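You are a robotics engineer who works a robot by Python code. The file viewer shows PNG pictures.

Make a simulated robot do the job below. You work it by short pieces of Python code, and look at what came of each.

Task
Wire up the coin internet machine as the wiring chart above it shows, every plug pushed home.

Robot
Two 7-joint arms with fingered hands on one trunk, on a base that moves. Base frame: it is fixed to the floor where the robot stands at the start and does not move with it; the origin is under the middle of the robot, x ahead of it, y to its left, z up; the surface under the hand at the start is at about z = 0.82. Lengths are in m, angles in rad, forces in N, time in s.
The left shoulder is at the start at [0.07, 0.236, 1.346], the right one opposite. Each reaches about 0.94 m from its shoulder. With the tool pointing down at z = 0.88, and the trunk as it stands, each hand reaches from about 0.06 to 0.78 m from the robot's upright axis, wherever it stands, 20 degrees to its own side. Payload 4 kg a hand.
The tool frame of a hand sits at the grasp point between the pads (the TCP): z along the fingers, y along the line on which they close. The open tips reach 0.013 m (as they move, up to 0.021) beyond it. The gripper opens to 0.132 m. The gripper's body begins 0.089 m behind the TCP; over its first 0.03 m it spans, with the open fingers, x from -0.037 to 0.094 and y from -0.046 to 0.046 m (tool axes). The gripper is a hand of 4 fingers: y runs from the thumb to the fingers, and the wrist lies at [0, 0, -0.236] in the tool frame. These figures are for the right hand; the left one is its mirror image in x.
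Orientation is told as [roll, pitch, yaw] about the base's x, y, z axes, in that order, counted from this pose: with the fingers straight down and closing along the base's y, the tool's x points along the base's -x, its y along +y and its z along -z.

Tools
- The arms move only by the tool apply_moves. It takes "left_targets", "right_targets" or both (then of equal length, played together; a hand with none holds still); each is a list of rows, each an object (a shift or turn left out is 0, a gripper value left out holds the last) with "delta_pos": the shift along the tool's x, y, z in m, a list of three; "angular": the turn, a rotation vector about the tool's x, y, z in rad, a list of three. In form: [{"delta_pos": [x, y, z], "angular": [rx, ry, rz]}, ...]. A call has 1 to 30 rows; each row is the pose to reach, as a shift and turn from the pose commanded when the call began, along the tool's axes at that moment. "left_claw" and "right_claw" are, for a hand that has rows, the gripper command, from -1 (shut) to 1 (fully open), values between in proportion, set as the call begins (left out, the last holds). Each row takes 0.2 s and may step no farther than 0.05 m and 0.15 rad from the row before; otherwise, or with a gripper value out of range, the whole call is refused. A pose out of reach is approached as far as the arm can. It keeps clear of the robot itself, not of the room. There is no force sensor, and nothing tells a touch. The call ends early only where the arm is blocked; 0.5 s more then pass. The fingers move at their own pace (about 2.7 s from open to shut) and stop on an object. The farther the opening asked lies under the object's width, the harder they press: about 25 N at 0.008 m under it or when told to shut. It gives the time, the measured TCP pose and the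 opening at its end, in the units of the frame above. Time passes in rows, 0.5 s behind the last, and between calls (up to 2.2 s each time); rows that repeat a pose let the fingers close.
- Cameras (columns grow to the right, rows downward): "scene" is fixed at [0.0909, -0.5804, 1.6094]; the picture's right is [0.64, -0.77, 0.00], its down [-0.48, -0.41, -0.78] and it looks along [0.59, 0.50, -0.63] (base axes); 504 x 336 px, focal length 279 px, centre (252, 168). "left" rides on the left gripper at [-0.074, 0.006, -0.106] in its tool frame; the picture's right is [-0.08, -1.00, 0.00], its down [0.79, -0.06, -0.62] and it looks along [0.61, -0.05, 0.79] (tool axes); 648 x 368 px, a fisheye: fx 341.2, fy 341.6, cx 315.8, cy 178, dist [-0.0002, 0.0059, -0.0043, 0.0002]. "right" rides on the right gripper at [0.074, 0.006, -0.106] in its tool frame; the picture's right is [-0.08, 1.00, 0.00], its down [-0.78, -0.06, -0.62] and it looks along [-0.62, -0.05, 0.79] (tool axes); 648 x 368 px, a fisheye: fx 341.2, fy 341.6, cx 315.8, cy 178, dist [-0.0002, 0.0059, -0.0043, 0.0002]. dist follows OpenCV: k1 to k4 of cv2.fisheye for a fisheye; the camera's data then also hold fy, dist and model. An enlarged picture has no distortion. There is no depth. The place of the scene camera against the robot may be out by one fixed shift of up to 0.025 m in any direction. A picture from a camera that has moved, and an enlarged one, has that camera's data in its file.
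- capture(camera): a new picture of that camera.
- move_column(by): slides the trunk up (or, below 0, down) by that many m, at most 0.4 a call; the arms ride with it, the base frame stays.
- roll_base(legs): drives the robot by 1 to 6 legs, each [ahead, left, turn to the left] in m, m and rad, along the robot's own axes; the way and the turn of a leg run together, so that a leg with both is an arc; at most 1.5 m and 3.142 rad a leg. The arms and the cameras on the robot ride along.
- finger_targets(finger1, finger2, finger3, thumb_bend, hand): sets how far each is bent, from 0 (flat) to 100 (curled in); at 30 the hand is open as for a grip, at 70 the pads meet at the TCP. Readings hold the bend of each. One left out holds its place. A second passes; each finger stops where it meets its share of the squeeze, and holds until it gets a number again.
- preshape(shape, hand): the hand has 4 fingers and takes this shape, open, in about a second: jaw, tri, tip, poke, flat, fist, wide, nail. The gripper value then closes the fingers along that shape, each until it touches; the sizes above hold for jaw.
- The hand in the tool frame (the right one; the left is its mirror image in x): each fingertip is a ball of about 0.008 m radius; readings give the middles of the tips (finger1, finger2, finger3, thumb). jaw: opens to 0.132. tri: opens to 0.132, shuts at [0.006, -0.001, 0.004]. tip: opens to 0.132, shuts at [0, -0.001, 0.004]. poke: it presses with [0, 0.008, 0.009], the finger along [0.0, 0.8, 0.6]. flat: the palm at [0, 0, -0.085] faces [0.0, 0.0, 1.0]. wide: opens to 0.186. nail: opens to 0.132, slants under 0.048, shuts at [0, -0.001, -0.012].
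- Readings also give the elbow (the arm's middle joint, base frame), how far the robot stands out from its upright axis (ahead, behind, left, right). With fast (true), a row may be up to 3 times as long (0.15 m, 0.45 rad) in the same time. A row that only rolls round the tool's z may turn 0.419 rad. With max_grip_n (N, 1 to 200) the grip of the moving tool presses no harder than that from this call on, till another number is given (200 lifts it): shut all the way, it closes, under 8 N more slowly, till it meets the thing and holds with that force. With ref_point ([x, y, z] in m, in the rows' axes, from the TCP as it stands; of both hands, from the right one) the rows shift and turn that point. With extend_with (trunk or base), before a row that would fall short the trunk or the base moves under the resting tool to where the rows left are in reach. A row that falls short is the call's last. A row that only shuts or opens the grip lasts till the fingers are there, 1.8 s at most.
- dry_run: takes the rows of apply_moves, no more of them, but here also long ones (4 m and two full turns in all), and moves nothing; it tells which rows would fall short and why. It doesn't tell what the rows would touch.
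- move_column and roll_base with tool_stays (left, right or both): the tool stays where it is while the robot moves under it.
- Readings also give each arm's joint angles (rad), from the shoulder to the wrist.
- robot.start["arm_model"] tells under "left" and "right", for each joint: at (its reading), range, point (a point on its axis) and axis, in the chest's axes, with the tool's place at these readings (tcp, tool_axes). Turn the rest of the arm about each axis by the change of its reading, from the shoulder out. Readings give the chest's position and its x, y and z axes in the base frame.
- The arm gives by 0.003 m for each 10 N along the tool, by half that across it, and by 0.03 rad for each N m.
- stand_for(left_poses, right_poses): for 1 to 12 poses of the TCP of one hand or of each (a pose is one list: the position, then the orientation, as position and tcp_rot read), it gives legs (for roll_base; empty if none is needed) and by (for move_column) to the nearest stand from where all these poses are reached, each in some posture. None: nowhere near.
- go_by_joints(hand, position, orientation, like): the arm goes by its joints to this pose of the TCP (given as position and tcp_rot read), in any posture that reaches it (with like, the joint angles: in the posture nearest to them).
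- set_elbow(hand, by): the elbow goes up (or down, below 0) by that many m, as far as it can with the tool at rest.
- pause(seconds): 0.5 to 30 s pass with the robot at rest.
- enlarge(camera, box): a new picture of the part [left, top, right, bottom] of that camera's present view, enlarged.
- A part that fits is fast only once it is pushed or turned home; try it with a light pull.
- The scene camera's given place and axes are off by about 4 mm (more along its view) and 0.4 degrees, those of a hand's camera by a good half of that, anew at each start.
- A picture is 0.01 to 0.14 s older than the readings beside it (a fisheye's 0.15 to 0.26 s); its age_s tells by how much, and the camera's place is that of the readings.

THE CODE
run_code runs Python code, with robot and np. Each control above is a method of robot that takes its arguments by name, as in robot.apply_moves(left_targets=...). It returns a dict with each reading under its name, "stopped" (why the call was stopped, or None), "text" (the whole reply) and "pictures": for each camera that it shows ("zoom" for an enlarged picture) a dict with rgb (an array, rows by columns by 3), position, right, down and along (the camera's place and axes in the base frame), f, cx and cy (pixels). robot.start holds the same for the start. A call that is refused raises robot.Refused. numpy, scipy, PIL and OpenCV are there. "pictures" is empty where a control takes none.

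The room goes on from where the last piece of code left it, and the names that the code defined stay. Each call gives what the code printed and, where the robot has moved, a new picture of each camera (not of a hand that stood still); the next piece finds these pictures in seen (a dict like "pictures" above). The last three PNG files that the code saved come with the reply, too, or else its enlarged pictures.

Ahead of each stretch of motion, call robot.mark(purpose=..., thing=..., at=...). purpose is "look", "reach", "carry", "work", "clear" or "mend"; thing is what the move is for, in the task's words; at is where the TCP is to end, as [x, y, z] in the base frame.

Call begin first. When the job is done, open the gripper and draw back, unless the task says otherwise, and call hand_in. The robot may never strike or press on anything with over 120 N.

Request:
begin()

```text
The code runs in /workdir/runs/start0.
t: 0.0
left_position: [0.3894, 0.1337, 1.2438]
left_tcp_rot: [0.0, 0.002, 0.002]
left_grip_width: 0.1316
left_shape: jaw
left_bend: [30.0, 30.0, 30.0, 30.0]
left_fingertips: [[-0.0226, 0.0742, 0.0046], [-0.0007, 0.0737, 0.0051], [0.0231, 0.0734, 0.0058], [0.0002, -0.0757, 0.0038]]
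left_joint angles: [2.367, 0.618, -1.761, 2.203, -1.41, 0.682, -1.562]
left_elbow: [0.2858, 0.4116, 1.5578]
right_position: [0.4369, -0.2122, 1.2308]
right_tcp_rot: [0.001, 0.001, -0.001]
right_grip_width: 0.132
right_shape: jaw
right_bend: [30.0, 30.0, 30.0, 30.0]
right_fingertips: [[0.0232, 0.0741, 0.0049], [0.0, 0.0739, 0.0049], [-0.0232, 0.0744, 0.0049], [-0.0003, -0.0758, 0.0037]]
right_joint angles: [-0.419, 2.555, 0.738, 2.133, -1.047, 0.726, 1.344]
right_elbow: [0.2112, -0.4092, 1.6107]
trunk travel left (down, up): [-0.825, 0.115]
robot x, y, heading: [-0.0005, -0.0018, -0.004]
stands out: [0.489, 0.288, 0.482, 0.491]
chest position: [0.003, -0.0, 1.3446]
chest axes: [[1.0, 0.0, -0.0029], [0.0, 1.0, 0.0001], [0.0029, -0.0001, 1.0]]
at 0 s; pictures: scene, right, left
```

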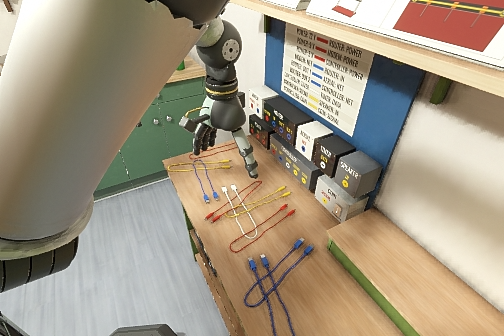

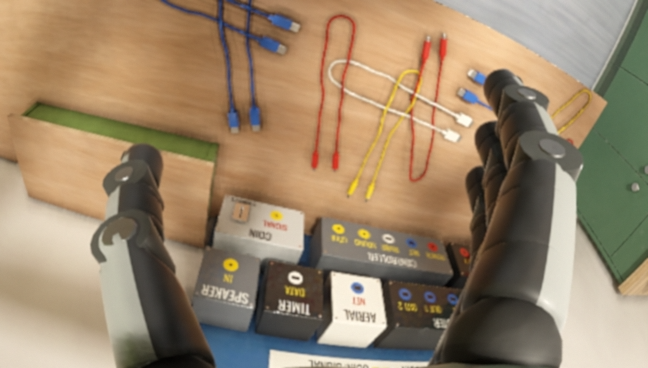

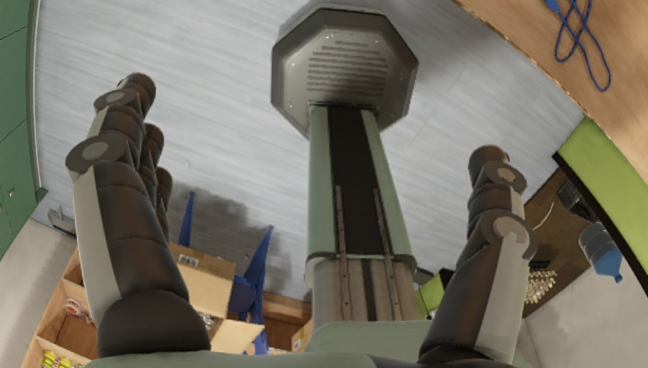

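```python
from PIL import Image
import cv2
print(robot.start.keys())
for k,v in robot.start['pictures'].items():
    print(k,{a:b for a,b in v.items() if a!='rgb'})
print(robot.start['arm_model'])
r=robot.enlarge(camera='scene',box=[265,15,385,145])
print(r['text'])
r=robot.enlarge(camera='scene',box=[240,80,390,230])
r=robot.enlarge(camera='scene',box=[160,130,330,336])
```

```text
dict_keys(['stopped', 'text', 't', 'left_position', 'left_tcp_rot', 'left_grip_width', 'left_shape', 'left_bend', 'left_fingertips', 'left_joint angles', 'left_elbow', 'right_position', 'right_tcp_rot', 'right_grip_width', 'right_shape', 'right_bend', 'right_fingertips', 'right_joint angles', 'right_elbow', 'trunk travel left (down, up)', 'robot x, y, heading', 'stands out', 'chest position', 'chest axes', 'pictures', 'arm_model'])
scene {'position': array([ 0.0909, -0.5804,  1.6094]), 'right': array([ 0.642 , -0.7667,  0.    ]), 'down': array([-0.4841, -0.4054, -0.7755]), 'along': array([ 0.5945,  0.4979, -0.6314]), 'f': 278.6, 'cx': 252.0, 'cy': 168.0, 'age_s': 0.104}
right {'position': array([ 0.3625, -0.207 ,  1.3376]), 'right': array([ 7.560e-02,  9.971e-01, -2.000e-04]), 'down': array([ 0.7856, -0.0595,  0.6158]), 'along': array([ 0.6141, -0.0467, -0.7879]), 'f': 341.2, 'cx': 315.8, 'cy': 178.0, 'fy': 341.6, 'dist': array([-0.0002,  0.0059, -0.0043,  0.0002]), 'model': 'fisheye', 'age_s': 0.219}
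left {'position': array([0.4629, 0.1388, 1.3483]), 'right': array([ 7.820e-02, -9.969e-01,  1.000e-04]), 'down': array([-0.7857, -0.0615,  0.6155]), 'along': array([-0.6137, -0.0483, -0.7881]), 'f': 341.2, 'cx': 315.8, 'cy': 178.0, 'fy': 341.6, 'dist': array([-0.0002,  0.0059, -0.0043,  0.0002]), 'model': 'fisheye', 'age_s': 0.247}
{'left': {'at': [2.36736, 0.61715, -1.76104, 2.20278, -1.41058, 0.6826, -1.56155], 'range': [[-1.15192, 2.96706], [-0.40143, 2.56563], [-2.56563, 2.56563], [0.03491, 2.51327], [-1.46608, 1.46608], [-2.00713, 2.00713], [-3.00197, 3.00197]], 'point': [[0.0662, 0.1624, 0.0004], [0.0662, 0.2357, 0.0004], [0.1254, 0.296, 0.0614], [0.2803, 0.4116, 0.2121], [0.3307, 0.1346, 0.1976], [0.3805, 0.1342, 0.137], [0.3808, 0.1342, 0.082]], 'axis': [[0.0, -1.0, 0.0001], [-0.7169, 0.0001, 0.6972], [-0.5686, -0.5788, -0.5846], [0.6276, 0.1542, -0.7631], [-0.7729, 0.006, -0.6345], [0.0081, 1.0, -0.0005], [-0.0047, 0.0005, 1.0]], 'slides': [False, False, False, False, False, False, False], 'tcp': [0.3817, 0.1341, -0.0994], 'tool_axes': [[-1.0, -0.0011, -0.0047], [-0.0011, 1.0, -0.0005], [0.0047, -0.0005, -1.0]]}, 'right': {'at': [-0.41923, 2.55586, 0.7381, 2.13297, -1.04737, 0.72518, 1.34321], 'range': [[-1.15192, 2.96706], [-0.40143, 2.56563], [-2.56563, 2.56563], [0.03491, 2.51327], [-1.46608, 1.46608], [-2.00713, 2.00713], [-3.00197, 3.00197]], 'point': [[0.0662, -0.1621, 0.0005], [0.0662, -0.2353, 0.0005], [0.1013, -0.2929, 0.0799], [0.2092, -0.4097, 0.2665], [0.3777, -0.1995, 0.1833], [0.4287, -0.2113, 0.1248], [0.4289, -0.2113, 0.0698]], 'axis': [[0.0, -1.0, 0.0001], [-0.9145, 0.0001, 0.4045], [0.3371, -0.5526, 0.7622], [-0.45, 0.6166, 0.646], [0.726, -0.1687, 0.6667], [0.2254, 0.9743, 0.001], [0.0046, -0.0001, -1.0]], 'slides': [False, False, False, False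, False, False, False], 'tcp': [0.4298, -0.2113, -0.1115], 'tool_axes': [[-1.0, -0.0002, -0.0046], [-0.0002, 1.0, -0.0001], [0.0046, -0.0001, -1.0]]}}
2.58 times; it has an f, cx and cy of its own
at 0 s; pictures: 002_zoom.png, 003_zoom.png, 004_zoom.png
```

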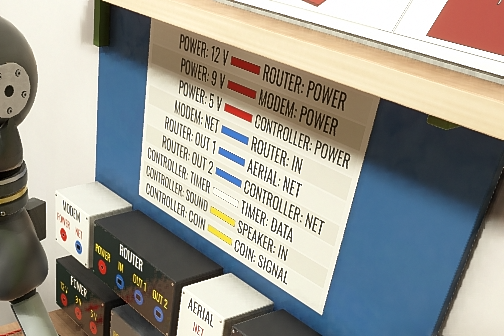

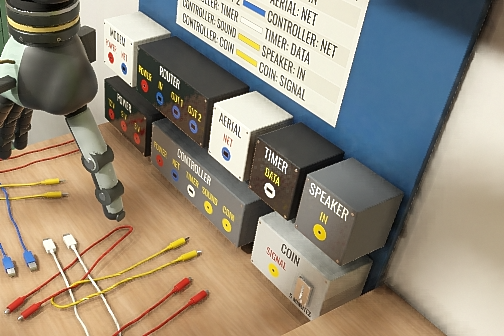

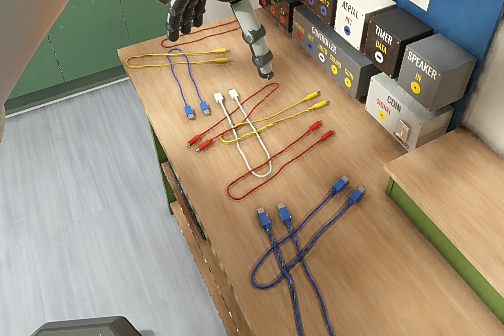

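```python
import os
print(os.getcwd(), os.listdir('.'))
def zoom(cam,box,name=None,scale=None):
    r=robot.enlarge(camera=cam,box=box)
    p=r['pictures']['zoom']
    if name:
        im=Image.fromarray(p['rgb'])
        if scale: im=im.resize((int(im.width*scale),int(im.height*scale)),Image.LANCZOS)
        im.save(name)
    return p
Z={}
Z['s1']=zoom('scene',[240,90,324,146],'a.png',2)
Z['s2']=zoom('scene',[270,125,354,181],'b.png',2)
Z['s3']=zoom('scene',[290,160,374,216],'c.png',2)
print({a:b for a,b in Z['s1'].items() if a!='rgb'}, Z['s1']['rgb'].shape)
```

```text
/workdir/runs/start0 ['now.json', '.link', '.new', '.mark', '.shown', 'printed.txt', 'pics']
{'position': array([ 0.0909, -0.5804,  1.6094]), 'right': array([ 0.642 , -0.7667,  0.    ]), 'down': array([-0.4841, -0.4054, -0.7755]), 'along': array([ 0.5945,  0.4979, -0.6314]), 'f': 1671.5, 'cx': 72.0, 'cy': 468.0, 'age_s': 0.104} (336, 504, 3)
at 0 s; pictures: a.png, b.png, c.png
```

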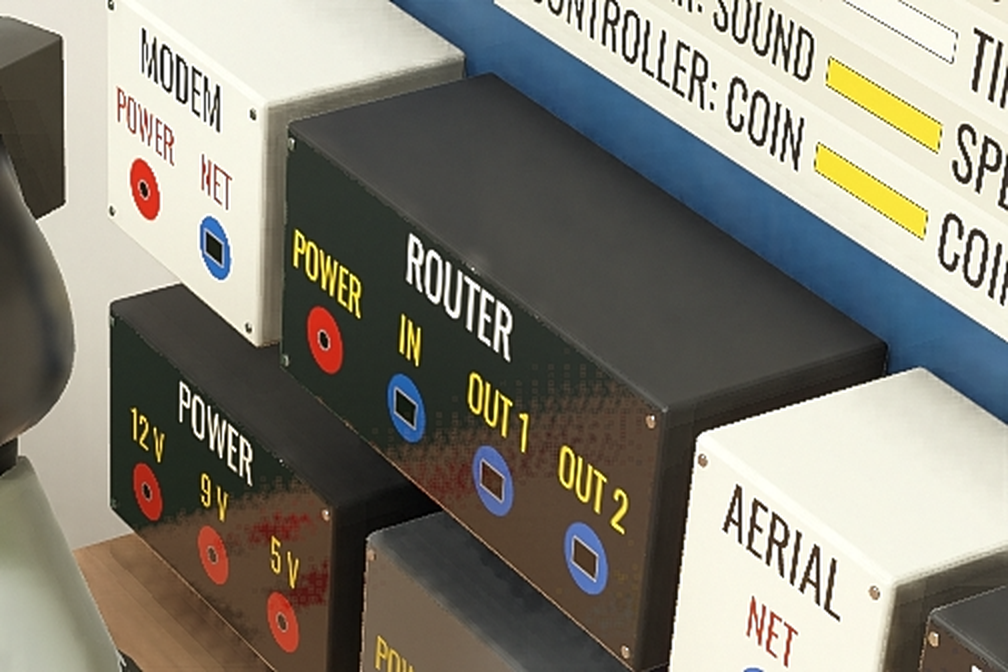

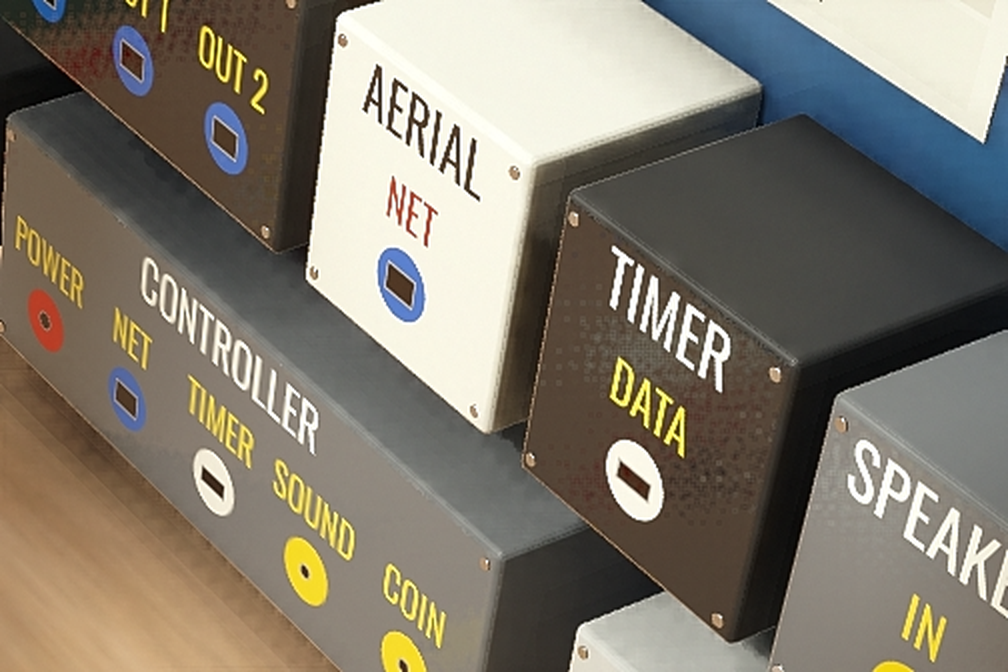

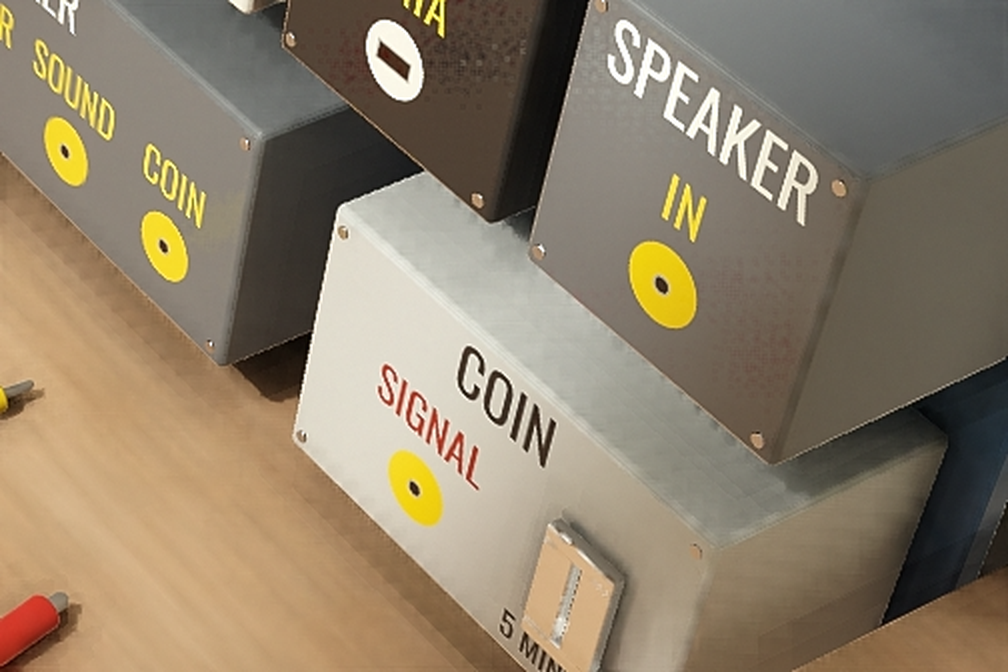

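```python
Z['c1']=zoom('scene',[160,135,256,199],'a.png',2)
Z['c2']=zoom('scene',[200,175,302,243],'b.png',2)
Z['c3']=zoom('scene',[230,230,332,298],'c.png',2)
```

```text
at 0 s; pictures: a.png, b.png, c.png
```

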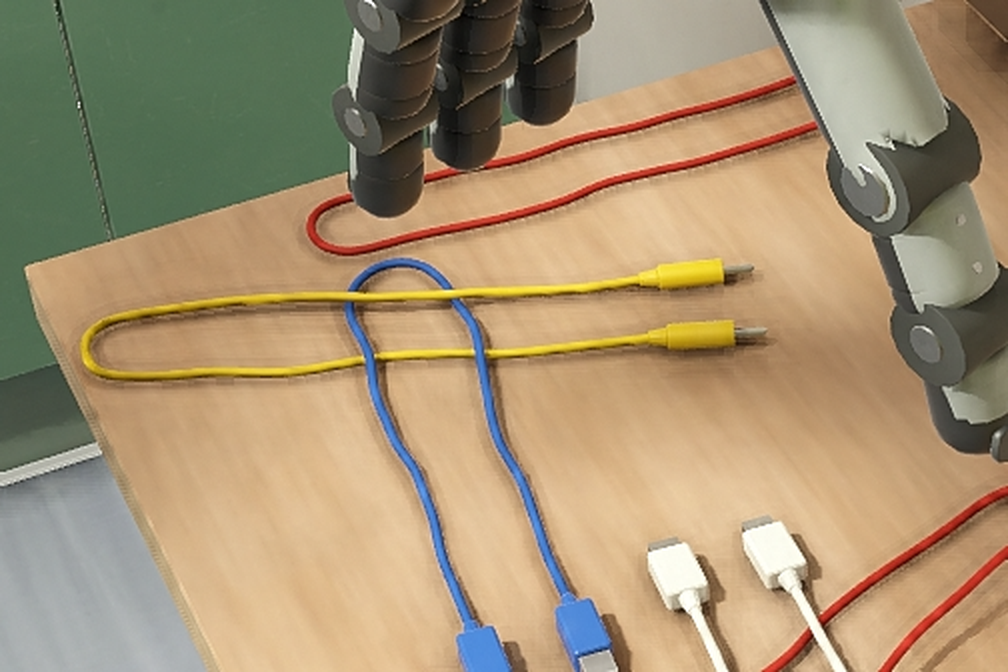

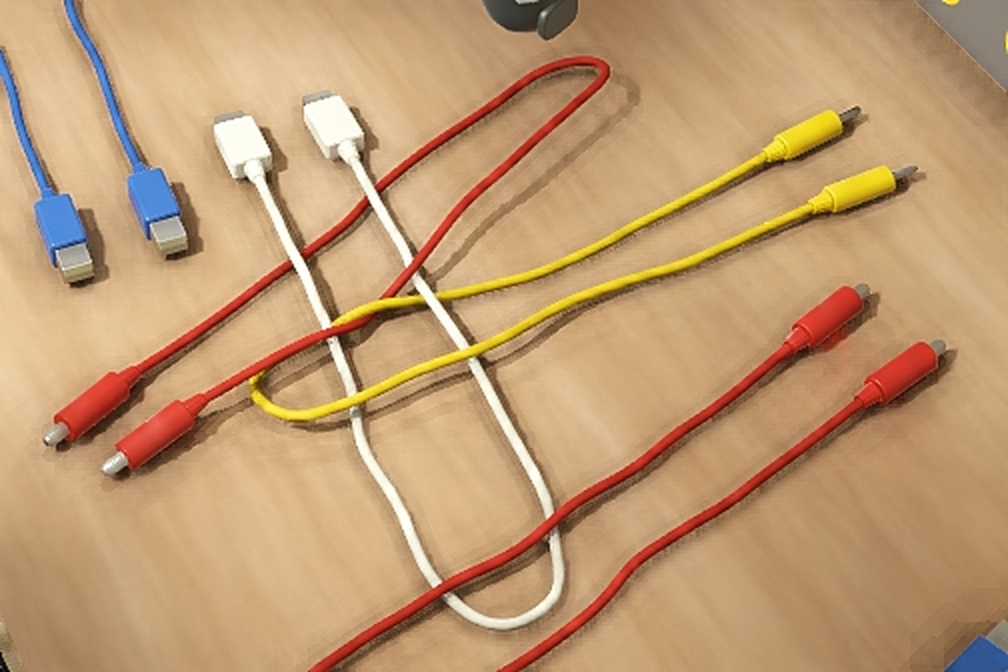

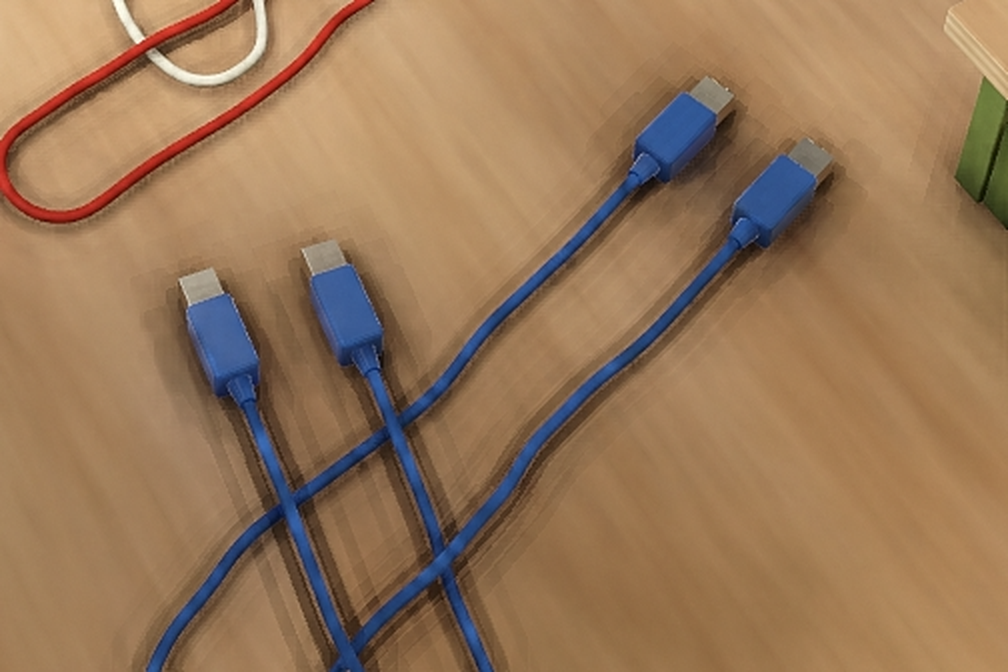

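```python
Z['r1']=zoom('right',[150,0,390,140],'a.png',2)
Z['r2']=zoom('right',[290,0,530,210],'b.png',2)
Z['r3']=zoom('right',[190,180,500,368],'c.png',2)
for k in ['r1','r2','r3']:
    print({a:b for a,b in Z[k].items() if a!='rgb'}, Z[k]['rgb'].shape)
```

```text
{'position': array([ 0.3625, -0.207 ,  1.3376]), 'right': array([ 7.560e-02,  9.971e-01, -2.000e-04]), 'down': array([ 0.7856, -0.0595,  0.6158]), 'along': array([ 0.6141, -0.0467, -0.7879]), 'f': 778.5, 'cx': 457.9, 'cy': 613.2, 'age_s': 0.219} (648, 648, 3)
{'position': array([ 0.3625, -0.207 ,  1.3376]), 'right': array([ 7.560e-02,  9.971e-01, -2.000e-04]), 'down': array([ 0.7856, -0.0595,  0.6158]), 'along': array([ 0.6141, -0.0467, -0.7879]), 'f': 720.2, 'cx': 60.0, 'cy': 528.6, 'age_s': 0.219} (648, 648, 3)
{'position': array([ 0.3625, -0.207 ,  1.3376]), 'right': array([ 7.560e-02,  9.971e-01, -2.000e-04]), 'down': array([ 0.7856, -0.0595,  0.6158]), 'along': array([ 0.6141, -0.0467, -0.7879]), 'f': 580.8, 'cx': 252.4, 'cy': 118.3, 'age_s': 0.219} (648, 648, 3)
at 0 s; pictures: a.png, b.png, c.png
```

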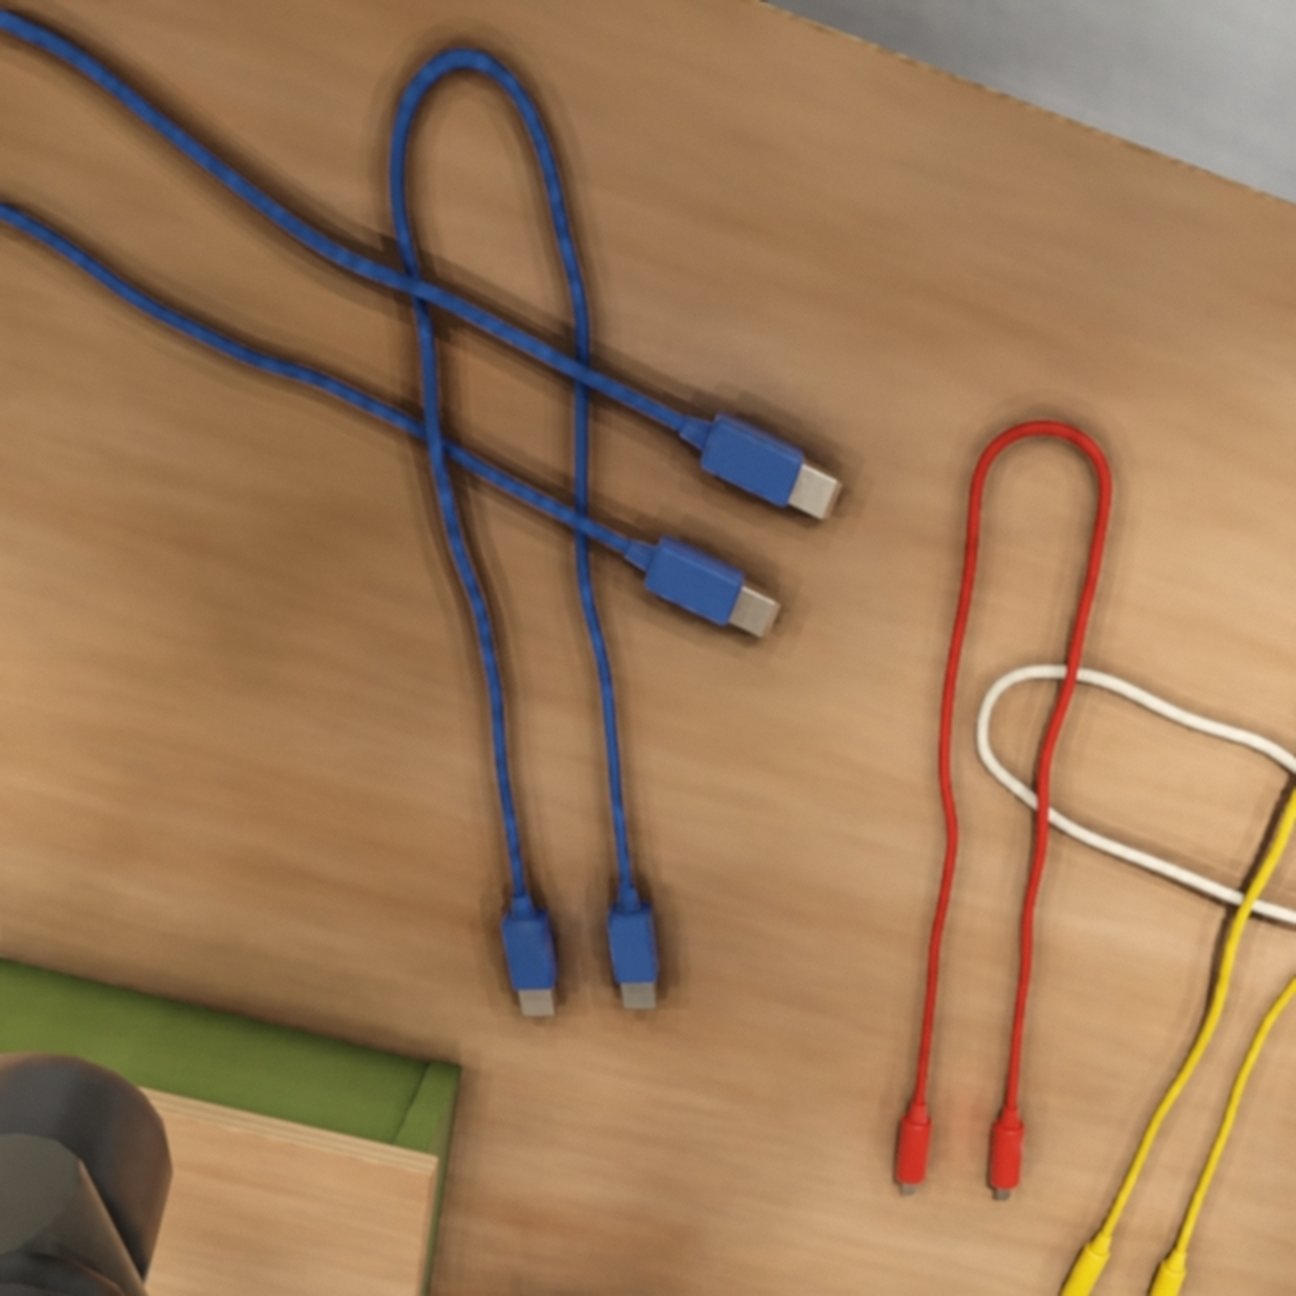

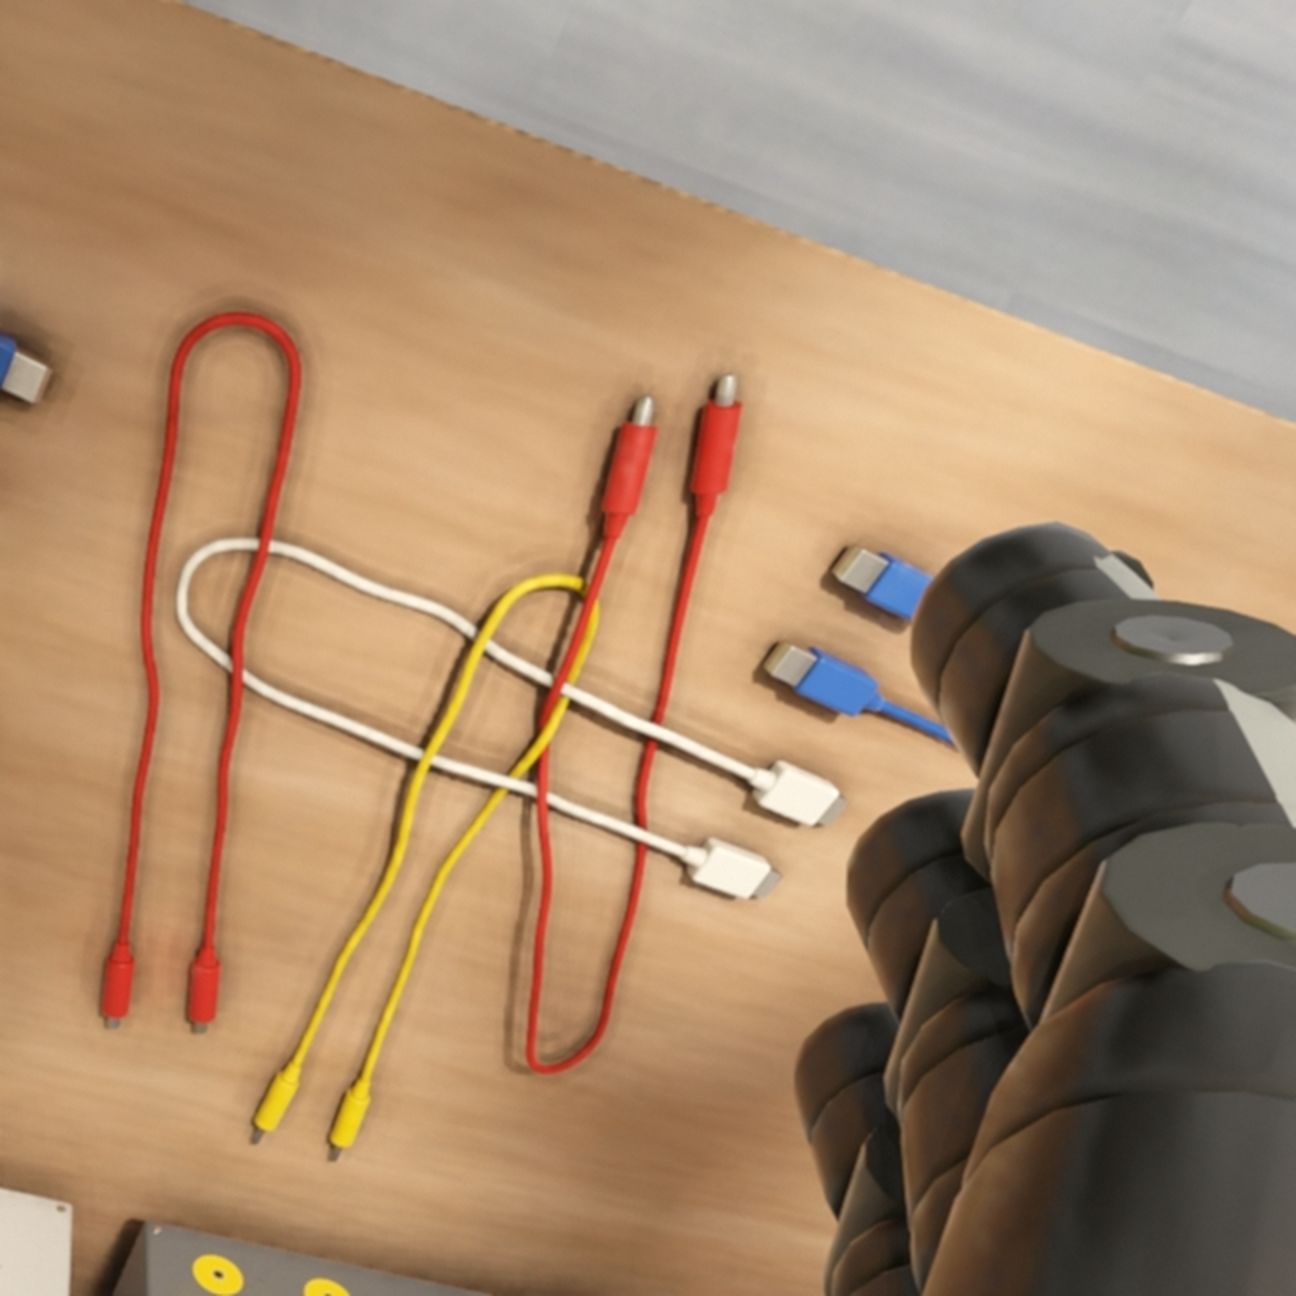

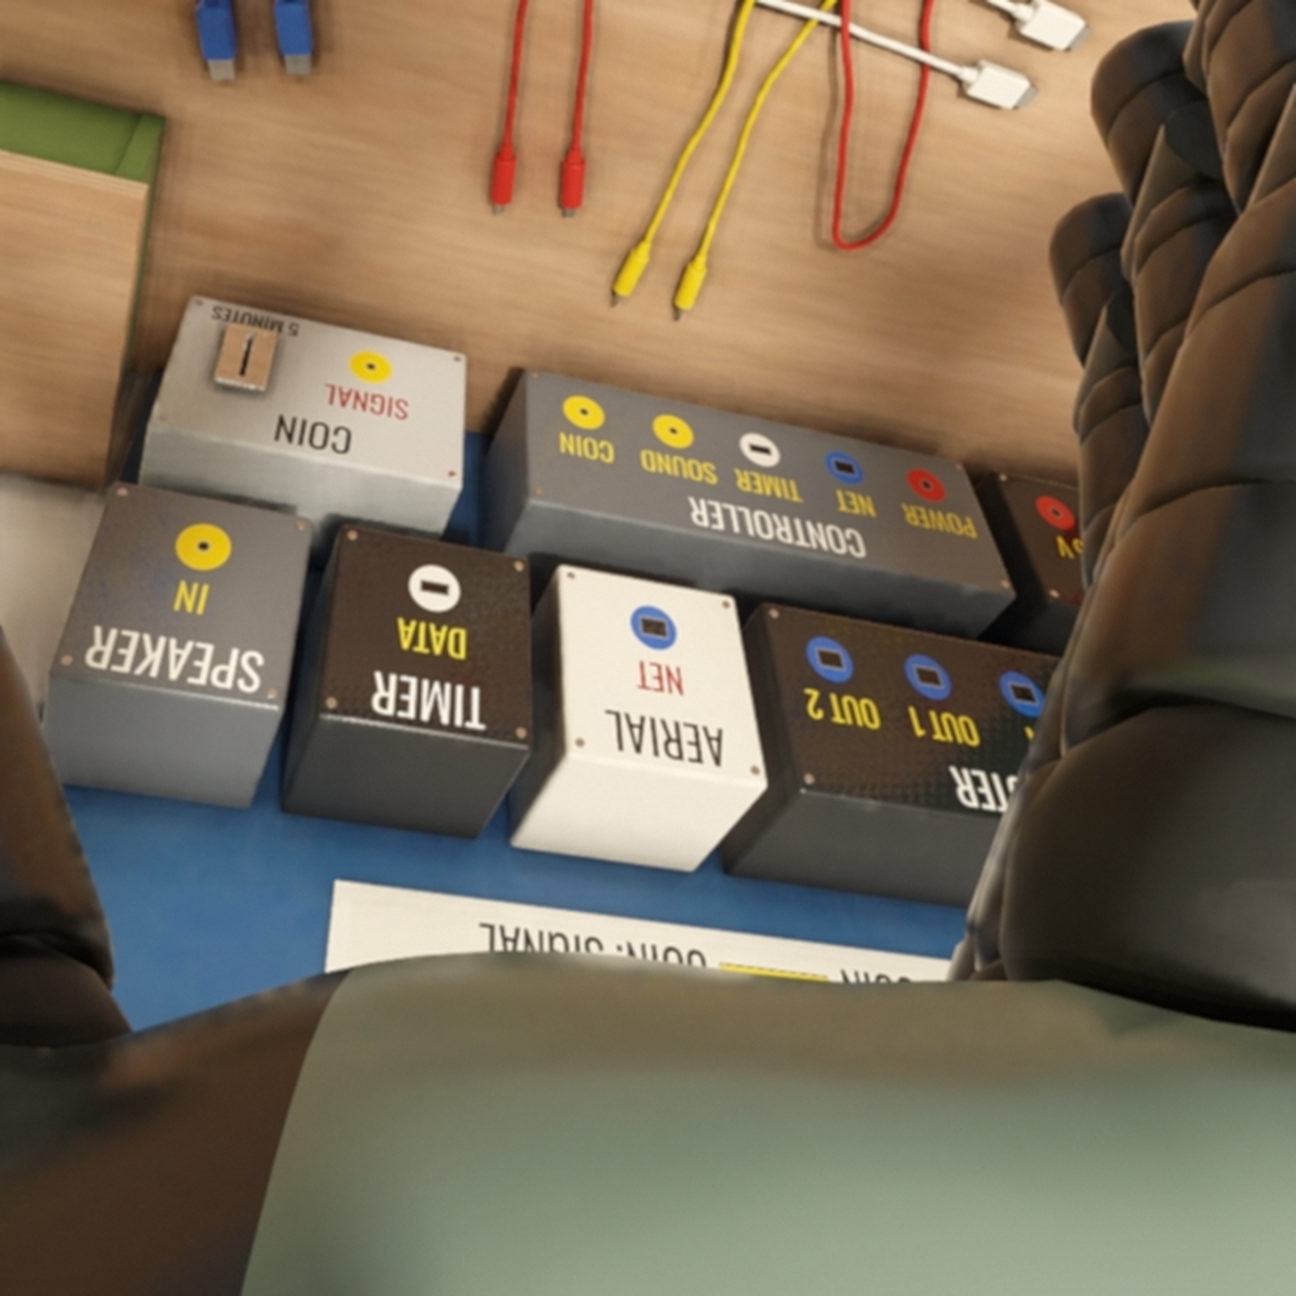

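```python
from scipy.spatial.transform import Rotation as Rot
from scipy.optimize import least_squares
np.set_printoptions(precision=4,suppress=True,linewidth=160)
def ray(p,u,v,s=1):
    u=(u+0.5)/s-0.5 if s!=1 else u; v=(v+0.5)/s-0.5 if s!=1 else v
    if p.get('model')=='fisheye':
        K=np.array([[p['f'],0,p['cx']],[0,p['fy'],p['cy']],[0,0,1.]])
        x,y=cv2.fisheye.undistortPoints(np.array([[[u,v]]],float),K,np.array(p['dist']))[0,0]
    else:
        x=(u-p['cx'])/p['f']; y=(v-p['cy'])/p['f']
    d=x*np.array(p['right'])+y*np.array(p['down'])+np.array(p['along'])
    return np.array(p['position'],float),d/np.linalg.norm(d)
def proj(p,X,s=1):
    X=np.atleast_2d(X)-np.array(p['position'])
    c=np.stack([X@p['right'],X@p['down'],X@p['along']],1)
    if p.get('model')=='fisheye':
        r=np.hypot(c[:,0],c[:,1]); th=np.arctan2(r,c[:,2]); k=p['dist']
        td=th*(1+k[0]*th**2+k[1]*th**4+k[2]*th**6+k[3]*th**8)
        uv=np.stack([p['f']*td*c[:,0]/r+p['cx'],p['fy']*td*c[:,1]/r+p['cy']],1)
    else:
        uv=np.stack([p['f']*c[:,0]/c[:,2]+p['cx'],p['f']*c[:,1]/c[:,2]+p['cy']],1)
    return (uv+0.5)*s-0.5
def tri(rays):
    A=np.zeros((3,3));b=np.zeros(3)
    for o,d in rays:
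        M=np.eye(3)-np.outer(d,d);A+=M;b+=M@o
    X=np.linalg.solve(A,b)
    return X,[np.linalg.norm(np.cross(X-o,d)) for o,d in rays]
def onz(r,z):
    o,d=r; return o+d*(z-o[2])/d[2]
Rr={'coin':(371,367),'c_coin':(584,412),'c_sound':(673,431),'c_timer':(760,450),'c_net':(844,467),'c_pow':(926,485),'p5':(1055,512),'spk':(203,546),'timer':(434,587),'aerial':(653,627),'out2':(829,659),'out1':(927,677),'r_in':(1022,693)}
Ss={'m_pow':('s1',145,189),'m_net':('s1',214,247),'r_pow':('s1',324,340),'r_in':('s1',406,408),'out1':('s1',492,481),'out2':('s1',585,558),'p12':('s1',147,491),'p9':('s1',213,555),'p5':('s1',283,622),'aerial':('s2',401,284),'timer':('s2',634,480),'c_pow':('s2',45,320),'c_net':('s2',126,398),'c_timer':('s2',213,482),'c_sound':('s2',305,571),'c_coin':('s3',164,246),'spk':('s3',662,285),'coin':('s3',415,488)}
for k in Rr:
    X,e=tri([ray(Z['r3'],*Rr[k],2),ray(Z[Ss[k][0]],*Ss[k][1:],2)])
    print(k,X,np.round(e,4))
pl={'blueA1':(('r1',753,458),('c3',222,340)),'blueA2':(('r1',694,581),('c3',345,310)),'blueB1':(('r1',632,940),('c3',675,133)),'blueB2':(('r1',528,948),('c3',774,196)),
'redA1':(('r2',205,990),('c2',827,316)),'redA2':(('r2',118,988),('c2',902,372)),'yelA1':(('r2',350,1117),('c2',810,135)),'yelA2':(('r2',277,1100),('c2',861,190)),
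'redB1':(('r2',716,447),('c2',93,405)),'redB2':(('r2',630,468),('c2',155,434)),'wh1':(('r2',800,792),('c2',243,143)),'wh2':(('r2',732,867),('c2',333,122)),'blC2':(('r2',838,680),('c2',153,197))}
for k,(a,b) in pl.items():
    X,e=tri([ray(Z[a[0]],*a[1:],2),ray(Z[b[0]],*b[1:],2)])
    print(k,X,np.round(e,4))
```

```text
coin [ 0.8246 -0.3194  0.858 ] [0.0002 0.0002]
c_coin [ 0.8727 -0.1988  0.8566] [0. 0.]
c_sound [ 0.8934 -0.1457  0.8566] [0. 0.]
c_timer [ 0.9155 -0.0921  0.8556] [0.0001 0.0001]
c_net [ 0.9362 -0.0387  0.8553] [0.0003 0.0003]
c_pow [0.9586 0.0153 0.854 ] [0.0001 0.0001]
p5 [0.9971 0.1051 0.8501] [0.0001 0.0001]
spk [ 0.7994 -0.3822  0.9979] [0.0002 0.0002]
timer [ 0.8408 -0.2781  0.997 ] [0. 0.]
aerial [ 0.8841 -0.1717  0.9959] [0. 0.]
out2 [ 0.9202 -0.0801  0.9955] [0.0002 0.0002]
out1 [ 0.9415 -0.0266  0.995 ] [0.0005 0.0005]
r_in [0.9658 0.0286 0.9926] [0.0003 0.0003]
blueA1 [ 0.4675 -0.2657  0.816 ] [0.0009 0.0009]
blueA2 [ 0.5017 -0.2894  0.816 ] [0.0005 0.0005]
blueB1 [ 0.6281 -0.3338  0.8145] [0.0012 0.0012]
blueB2 [ 0.6281 -0.3731  0.8148] [0.001 0.001]
redA1 [ 0.7387 -0.1976  0.8098] [0.0004 0.0004]
redA2 [ 0.7341 -0.2364  0.8097] [0.0002 0.0002]
yelA1 [ 0.823  -0.1304  0.8052] [0.0006 0.0006]
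yelA2 [ 0.8097 -0.1656  0.8049] [0.0005 0.0005]
redB1 [ 0.5192 -0.0128  0.8144] [0.0011 0.0011]
redB2 [ 0.5237 -0.0417  0.8155] [0.0011 0.0011]
wh1 [0.6588 0.0457 0.8121] [0.002 0.002]
wh2 [0.6917 0.0246 0.8129] [0.0019 0.0019]
blC2 [0.6077 0.0463 0.8192] [0.002 0.002]
at 0 s; pictures: none, as the robot has not moved
```

```python
import time
S0={k:dict(v) for k,v in robot.start['pictures'].items()}
Image.fromarray(S0['scene']['rgb']).resize((1260,840),Image.LANCZOS).save('a.png')
Z['h']=zoom('scene',[170,90,290,185],'b.png',2)
Z['d']=zoom('scene',[160,220,290,336],'c.png',2)
print([m for m in dir(robot) if not m.startswith('_')])
```

```text
['Refused', 'start']
at 0 s; pictures: a.png, b.png, c.png
```

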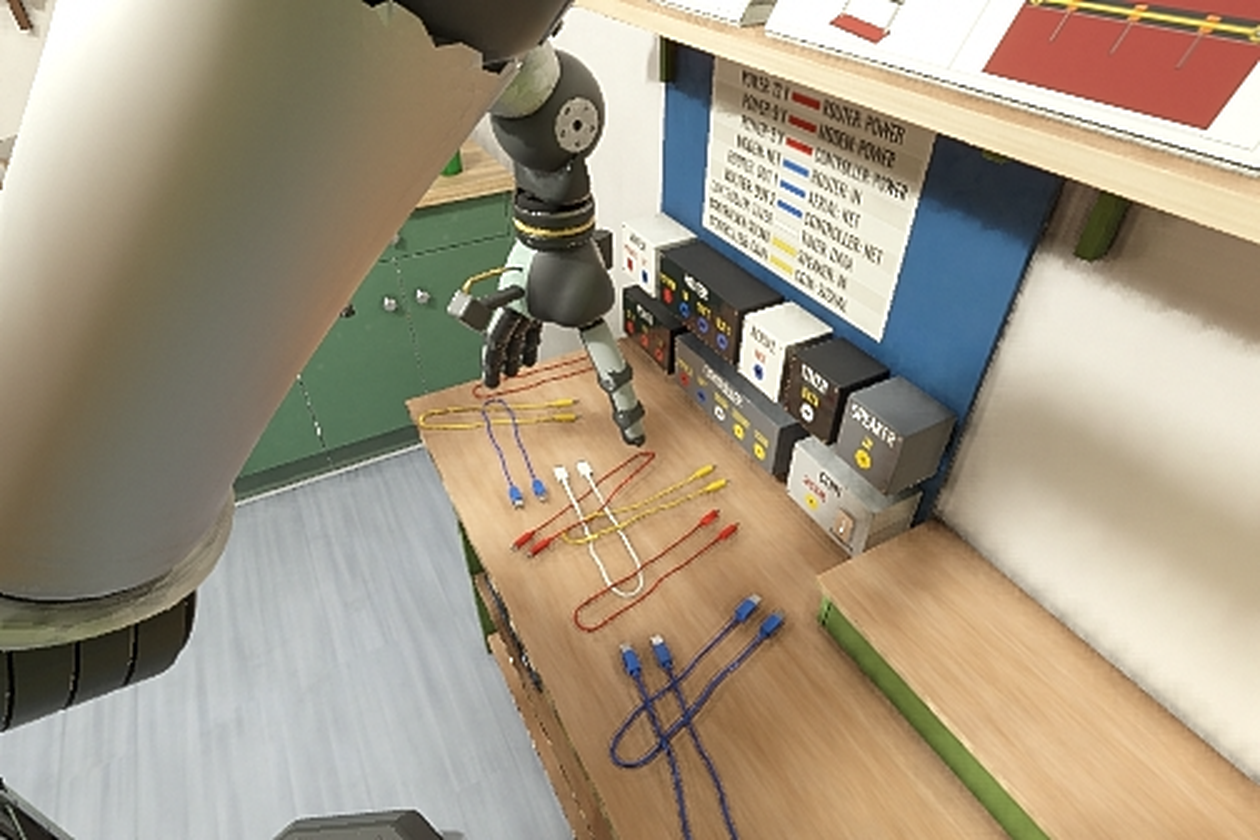

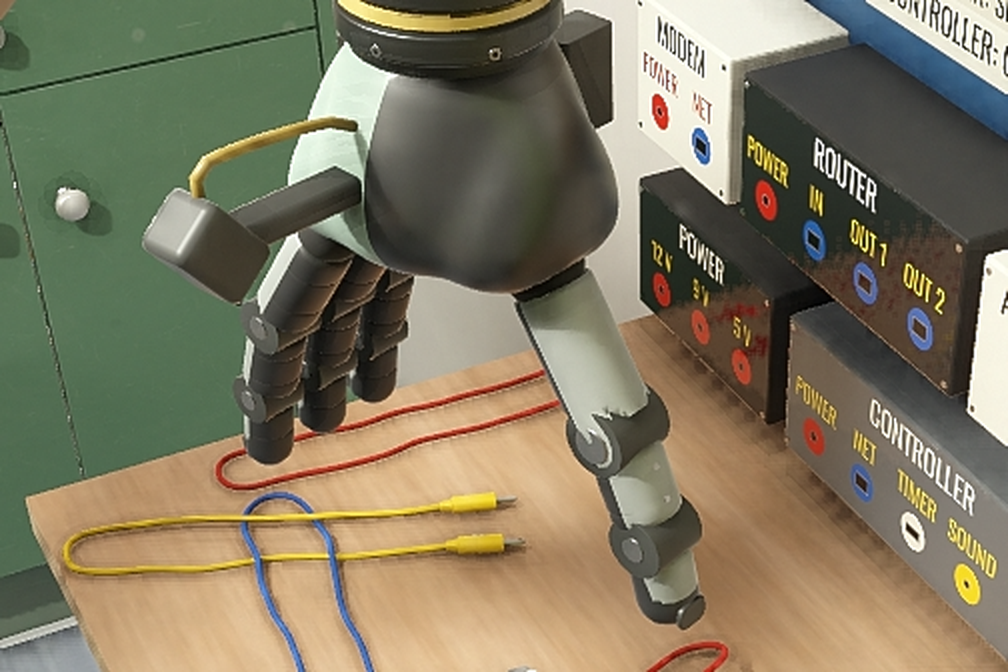

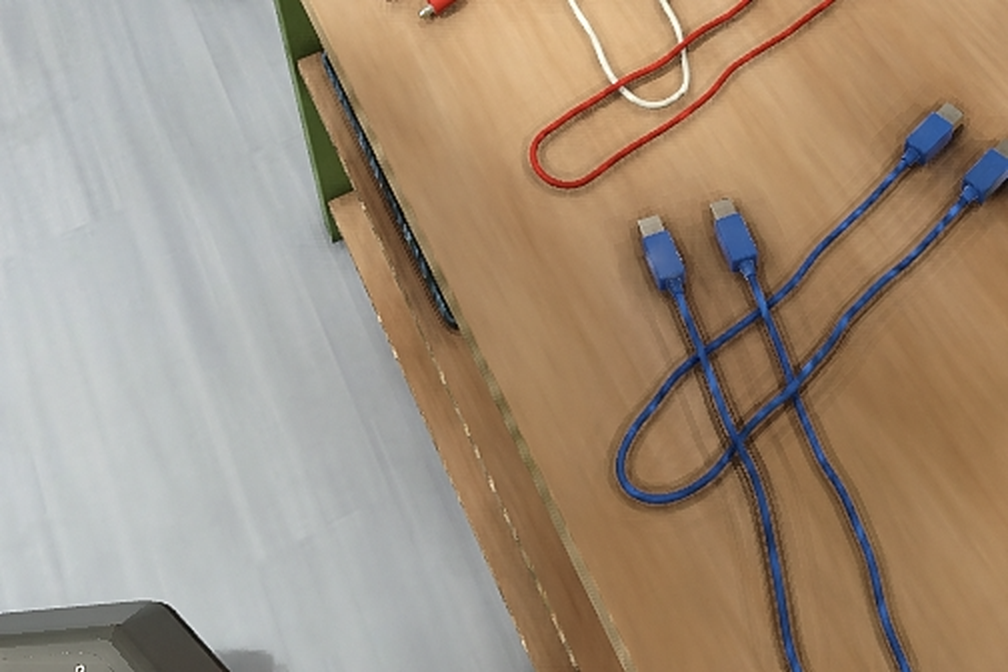

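```python
R0=np.diag([-1.,1,-1])
def rpy2R(rpy): return Rot.from_euler('xyz',rpy).as_matrix()@R0
def R2rpy(R): return Rot.from_matrix(R@R0.T).as_euler('xyz')
st=robot.start
Rr_=rpy2R(st['right_tcp_rot']); pr=np.array(st['right_position'])
tips=np.array(st['right_fingertips'])@Rr_.T+pr
print(proj(Z['h'],tips,2))
cam=pr+Rr_@np.array([0.074,0.006,-0.106]); print(cam, proj(Z['h'],cam,2))
from PIL import ImageDraw
def show(p,name,s=2,pts=None,lines=None,crop=None,circ=None):
    im=Image.fromarray(p['rgb']); im=im.resize((int(im.width*s),int(im.height*s)),Image.BICUBIC)
    d=ImageDraw.Draw(im)
    if pts is not None:
        for u,v in proj(p,np.array(pts),s):
            d.line([u-6,v,u+6,v],fill=(0,255,0)); d.line([u,v-6,u,v+6],fill=(0,255,0))
    if lines is not None:
        for L in lines:
            uv=proj(p,np.array(L),s); d.line([tuple(x) for x in uv],fill=(0,255,0))
    if crop: im=im.crop(crop)
    im.save(name); return im
Z['t1']=zoom('scene',[185,125,235,158]); Z['t2']=zoom('scene',[230,155,280,188])
print(Z['t1']['f'],Z['t1']['rgb'].shape)
show(Z['t1'],'a.png',2,tips); show(Z['t2'],'b.png',2,tips)
```

```text
[[262.9725 436.9665]
 [315.561  406.5182]
 [364.6371 376.5604]
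 [653.7438 586.8259]]
[ 0.363  -0.2062  1.3369] [[235.0989 279.2256]]
2808.1 (336, 504, 3)
at 0 s; pictures: a.png, b.png
```

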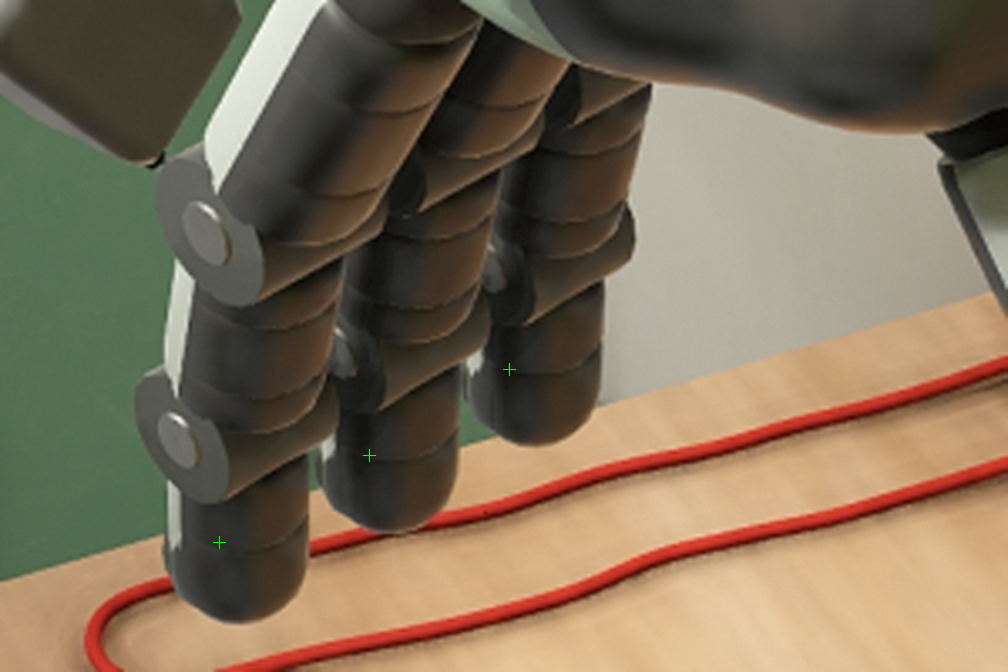

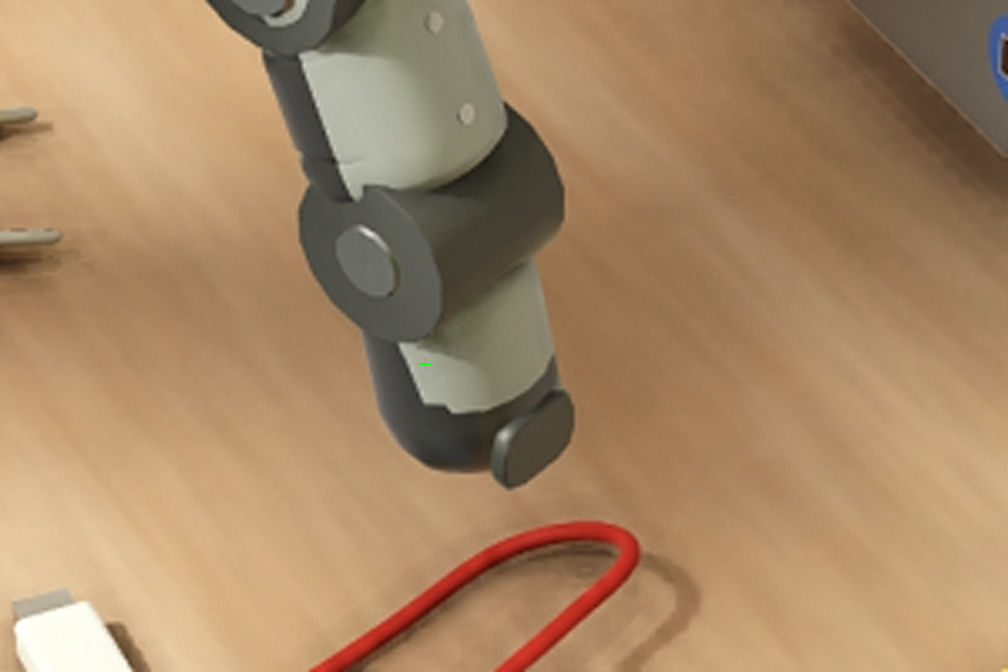

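```python
def adj(p,dt,dr):
    q=dict(p); Rm=Rot.from_rotvec(dr).as_matrix()
    q['position']=np.array(p['position'])+dt
    for k in ['right','down','along']: q[k]=Rm@np.array(p[k])
    return q
low=['coin','c_coin','c_sound','c_timer','c_net','c_pow','p5','p9','p12']; up=['spk','timer','aerial','out2','out1','r_in','r_pow','m_net','m_pow']
names=low+up
rad={'bl':0.007,'re':0.006,'ye':0.005,'wh':0.005}
tipobs=[('t1',240,553),('t1',391,463),('t1',536,379),('t2',462,388)]
def unpack(x):
    return x[0:3],x[3:6],x[6:9],x[9:12],x[12],x[13],x[14],x[15],x[16],x[17:35],x[35:].reshape(-1,2)
def res(x):
    ts,rs,tr,rr,psi,nf,zl,zu,zt,us,pp=unpack(x)
    n=np.array([np.cos(psi),np.sin(psi),0]);u=np.array([-np.sin(psi),np.cos(psi),0])
    out=[ts/0.015,rs/0.007,tr/0.002,rr/0.004]
    for i,k in enumerate(names):
        X=n*nf+u*us[i]+np.array([0,0,zl if k in low else zu])
        out.append((proj(adj(Z[Ss[k][0]],ts,rs),X,2)[0]-Ss[k][1:])/1.5)
        if k in Rr: out.append((proj(adj(Z['r3'],tr,rr),X,2)[0]-Rr[k])/1.5)
    for i,(k,(a,b)) in enumerate(pl.items()):
        X=np.r_[pp[i],zt+rad[k[:2]]+0.002]
        out.append((proj(adj(Z[a[0]],tr,rr),X,2)[0]-a[1:])/4)
        out.append((proj(adj(Z[b[0]],ts,rs),X,2)[0]-b[1:])/4)
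    for t,o in zip(tips,tipobs):
        out.append((proj(adj(Z[o[0]],ts,rs),t,2)[0]-o[1:])/8)
    return np.concatenate(out)
x0=np.r_[np.zeros(12),-0.38,0.885,0.856,0.996,0.81,np.linspace(0,0.5,18),np.tile([0.6,0],len(pl))]
sol=least_squares(res,x0)
ts,rs,tr,rr,psi,nf,zl,zu,zt,us,pp=unpack(sol.x)
print(sol.cost,ts,rs,tr,rr,'psi',psi,nf,zl,zu,zt)
print({k:round(v,4) for k,v in zip(names,us)})
n_=np.array([np.cos(psi),np.sin(psi),0]);u_=np.array([-np.sin(psi),np.cos(psi),0])
def D(X): X=np.array(X); return np.stack([X@n_,X@u_,X[...,2]],-1)
for k,p in zip(pl,pp): print(k,D(np.r_[p,zt]))
sc=adj(S0['scene'],ts,rs)
for nm,uv in {'corner':(406,401),'edge':(590,830),'leftback':(620,340),'riserfoot':(822,625),'riserfoot2':(1010,838),'yelB loop':(418,420),'redC loop':(472,390),'yelB1':(566,402),'yelB2':(566,417)}.items():
    print(nm,D(onz(ray(sc,*uv,2.5),zt)))
```

```text
3.9343872381471026 [ 0.0035  0.0075 -0.0028] [-0.0022 -0.0008  0.0025] [ 0.0005 -0.0001  0.0004] [-0.0008 -0.     -0.0004] psi -0.36892644827440035 0.8720755451080237 0.8713839705599475 1.0073004009696007 0.817173915936471
{'coin': np.float64(-0.003), 'c_coin': np.float64(0.1229), 'c_sound': np.float64(0.1783), 'c_timer': np.float64(0.2338), 'c_net': np.float64(0.2893), 'c_pow': np.float64(0.3445), 'p5': np.float64(0.4346), 'p9': np.float64(0.49), 'p12': np.float64(0.5456), 'spk': np.float64(-0.0684), 'timer': np.float64(0.0406), 'aerial': np.float64(0.1514), 'out2': np.float64(0.2465), 'out1': np.float64(0.3019), 'r_in': np.float64(0.3571), 'r_pow': np.float64(0.4126), 'm_net': np.float64(0.4936), 'm_pow': np.float64(0.5481)}
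blueA1 [ 0.5294 -0.079   0.8172]
blueA2 [ 0.5691 -0.0886  0.8172]
blueB1 [ 0.7001 -0.0847  0.8172]
blueB2 [ 0.7142 -0.1205  0.8172]
redA1 [0.7505 0.0771 0.8172]
redA2 [0.7599 0.0402 0.8172]
yelA1 [0.801  0.1656 0.8172]
yelA2 [0.8012 0.129  0.8172]
redB1 [0.4868 0.1703 0.8172]
redB2 [0.5014 0.146  0.8172]
wh1 [0.5931 0.2723 0.8172]
wh2 [0.6311 0.2653 0.8172]
blC2 [0.5477 0.2585 0.8172]
corner [0.4239 0.598  0.8172]
edge [ 0.4    -0.2239  0.8172]
leftback [0.871  0.5923 0.8172]
riserfoot [ 0.7784 -0.1475  0.8172]
riserfoot2 [ 0.7777 -0.4396  0.8172]
yelB loop [0.4281 0.5321 0.8172]
redC loop [0.5425 0.5723 0.8172]
yelB1 [0.6832 0.4531 0.8172]
yelB2 [0.6647 0.4128 0.8172]
at 0 s; pictures: none, as the robot has not moved
```

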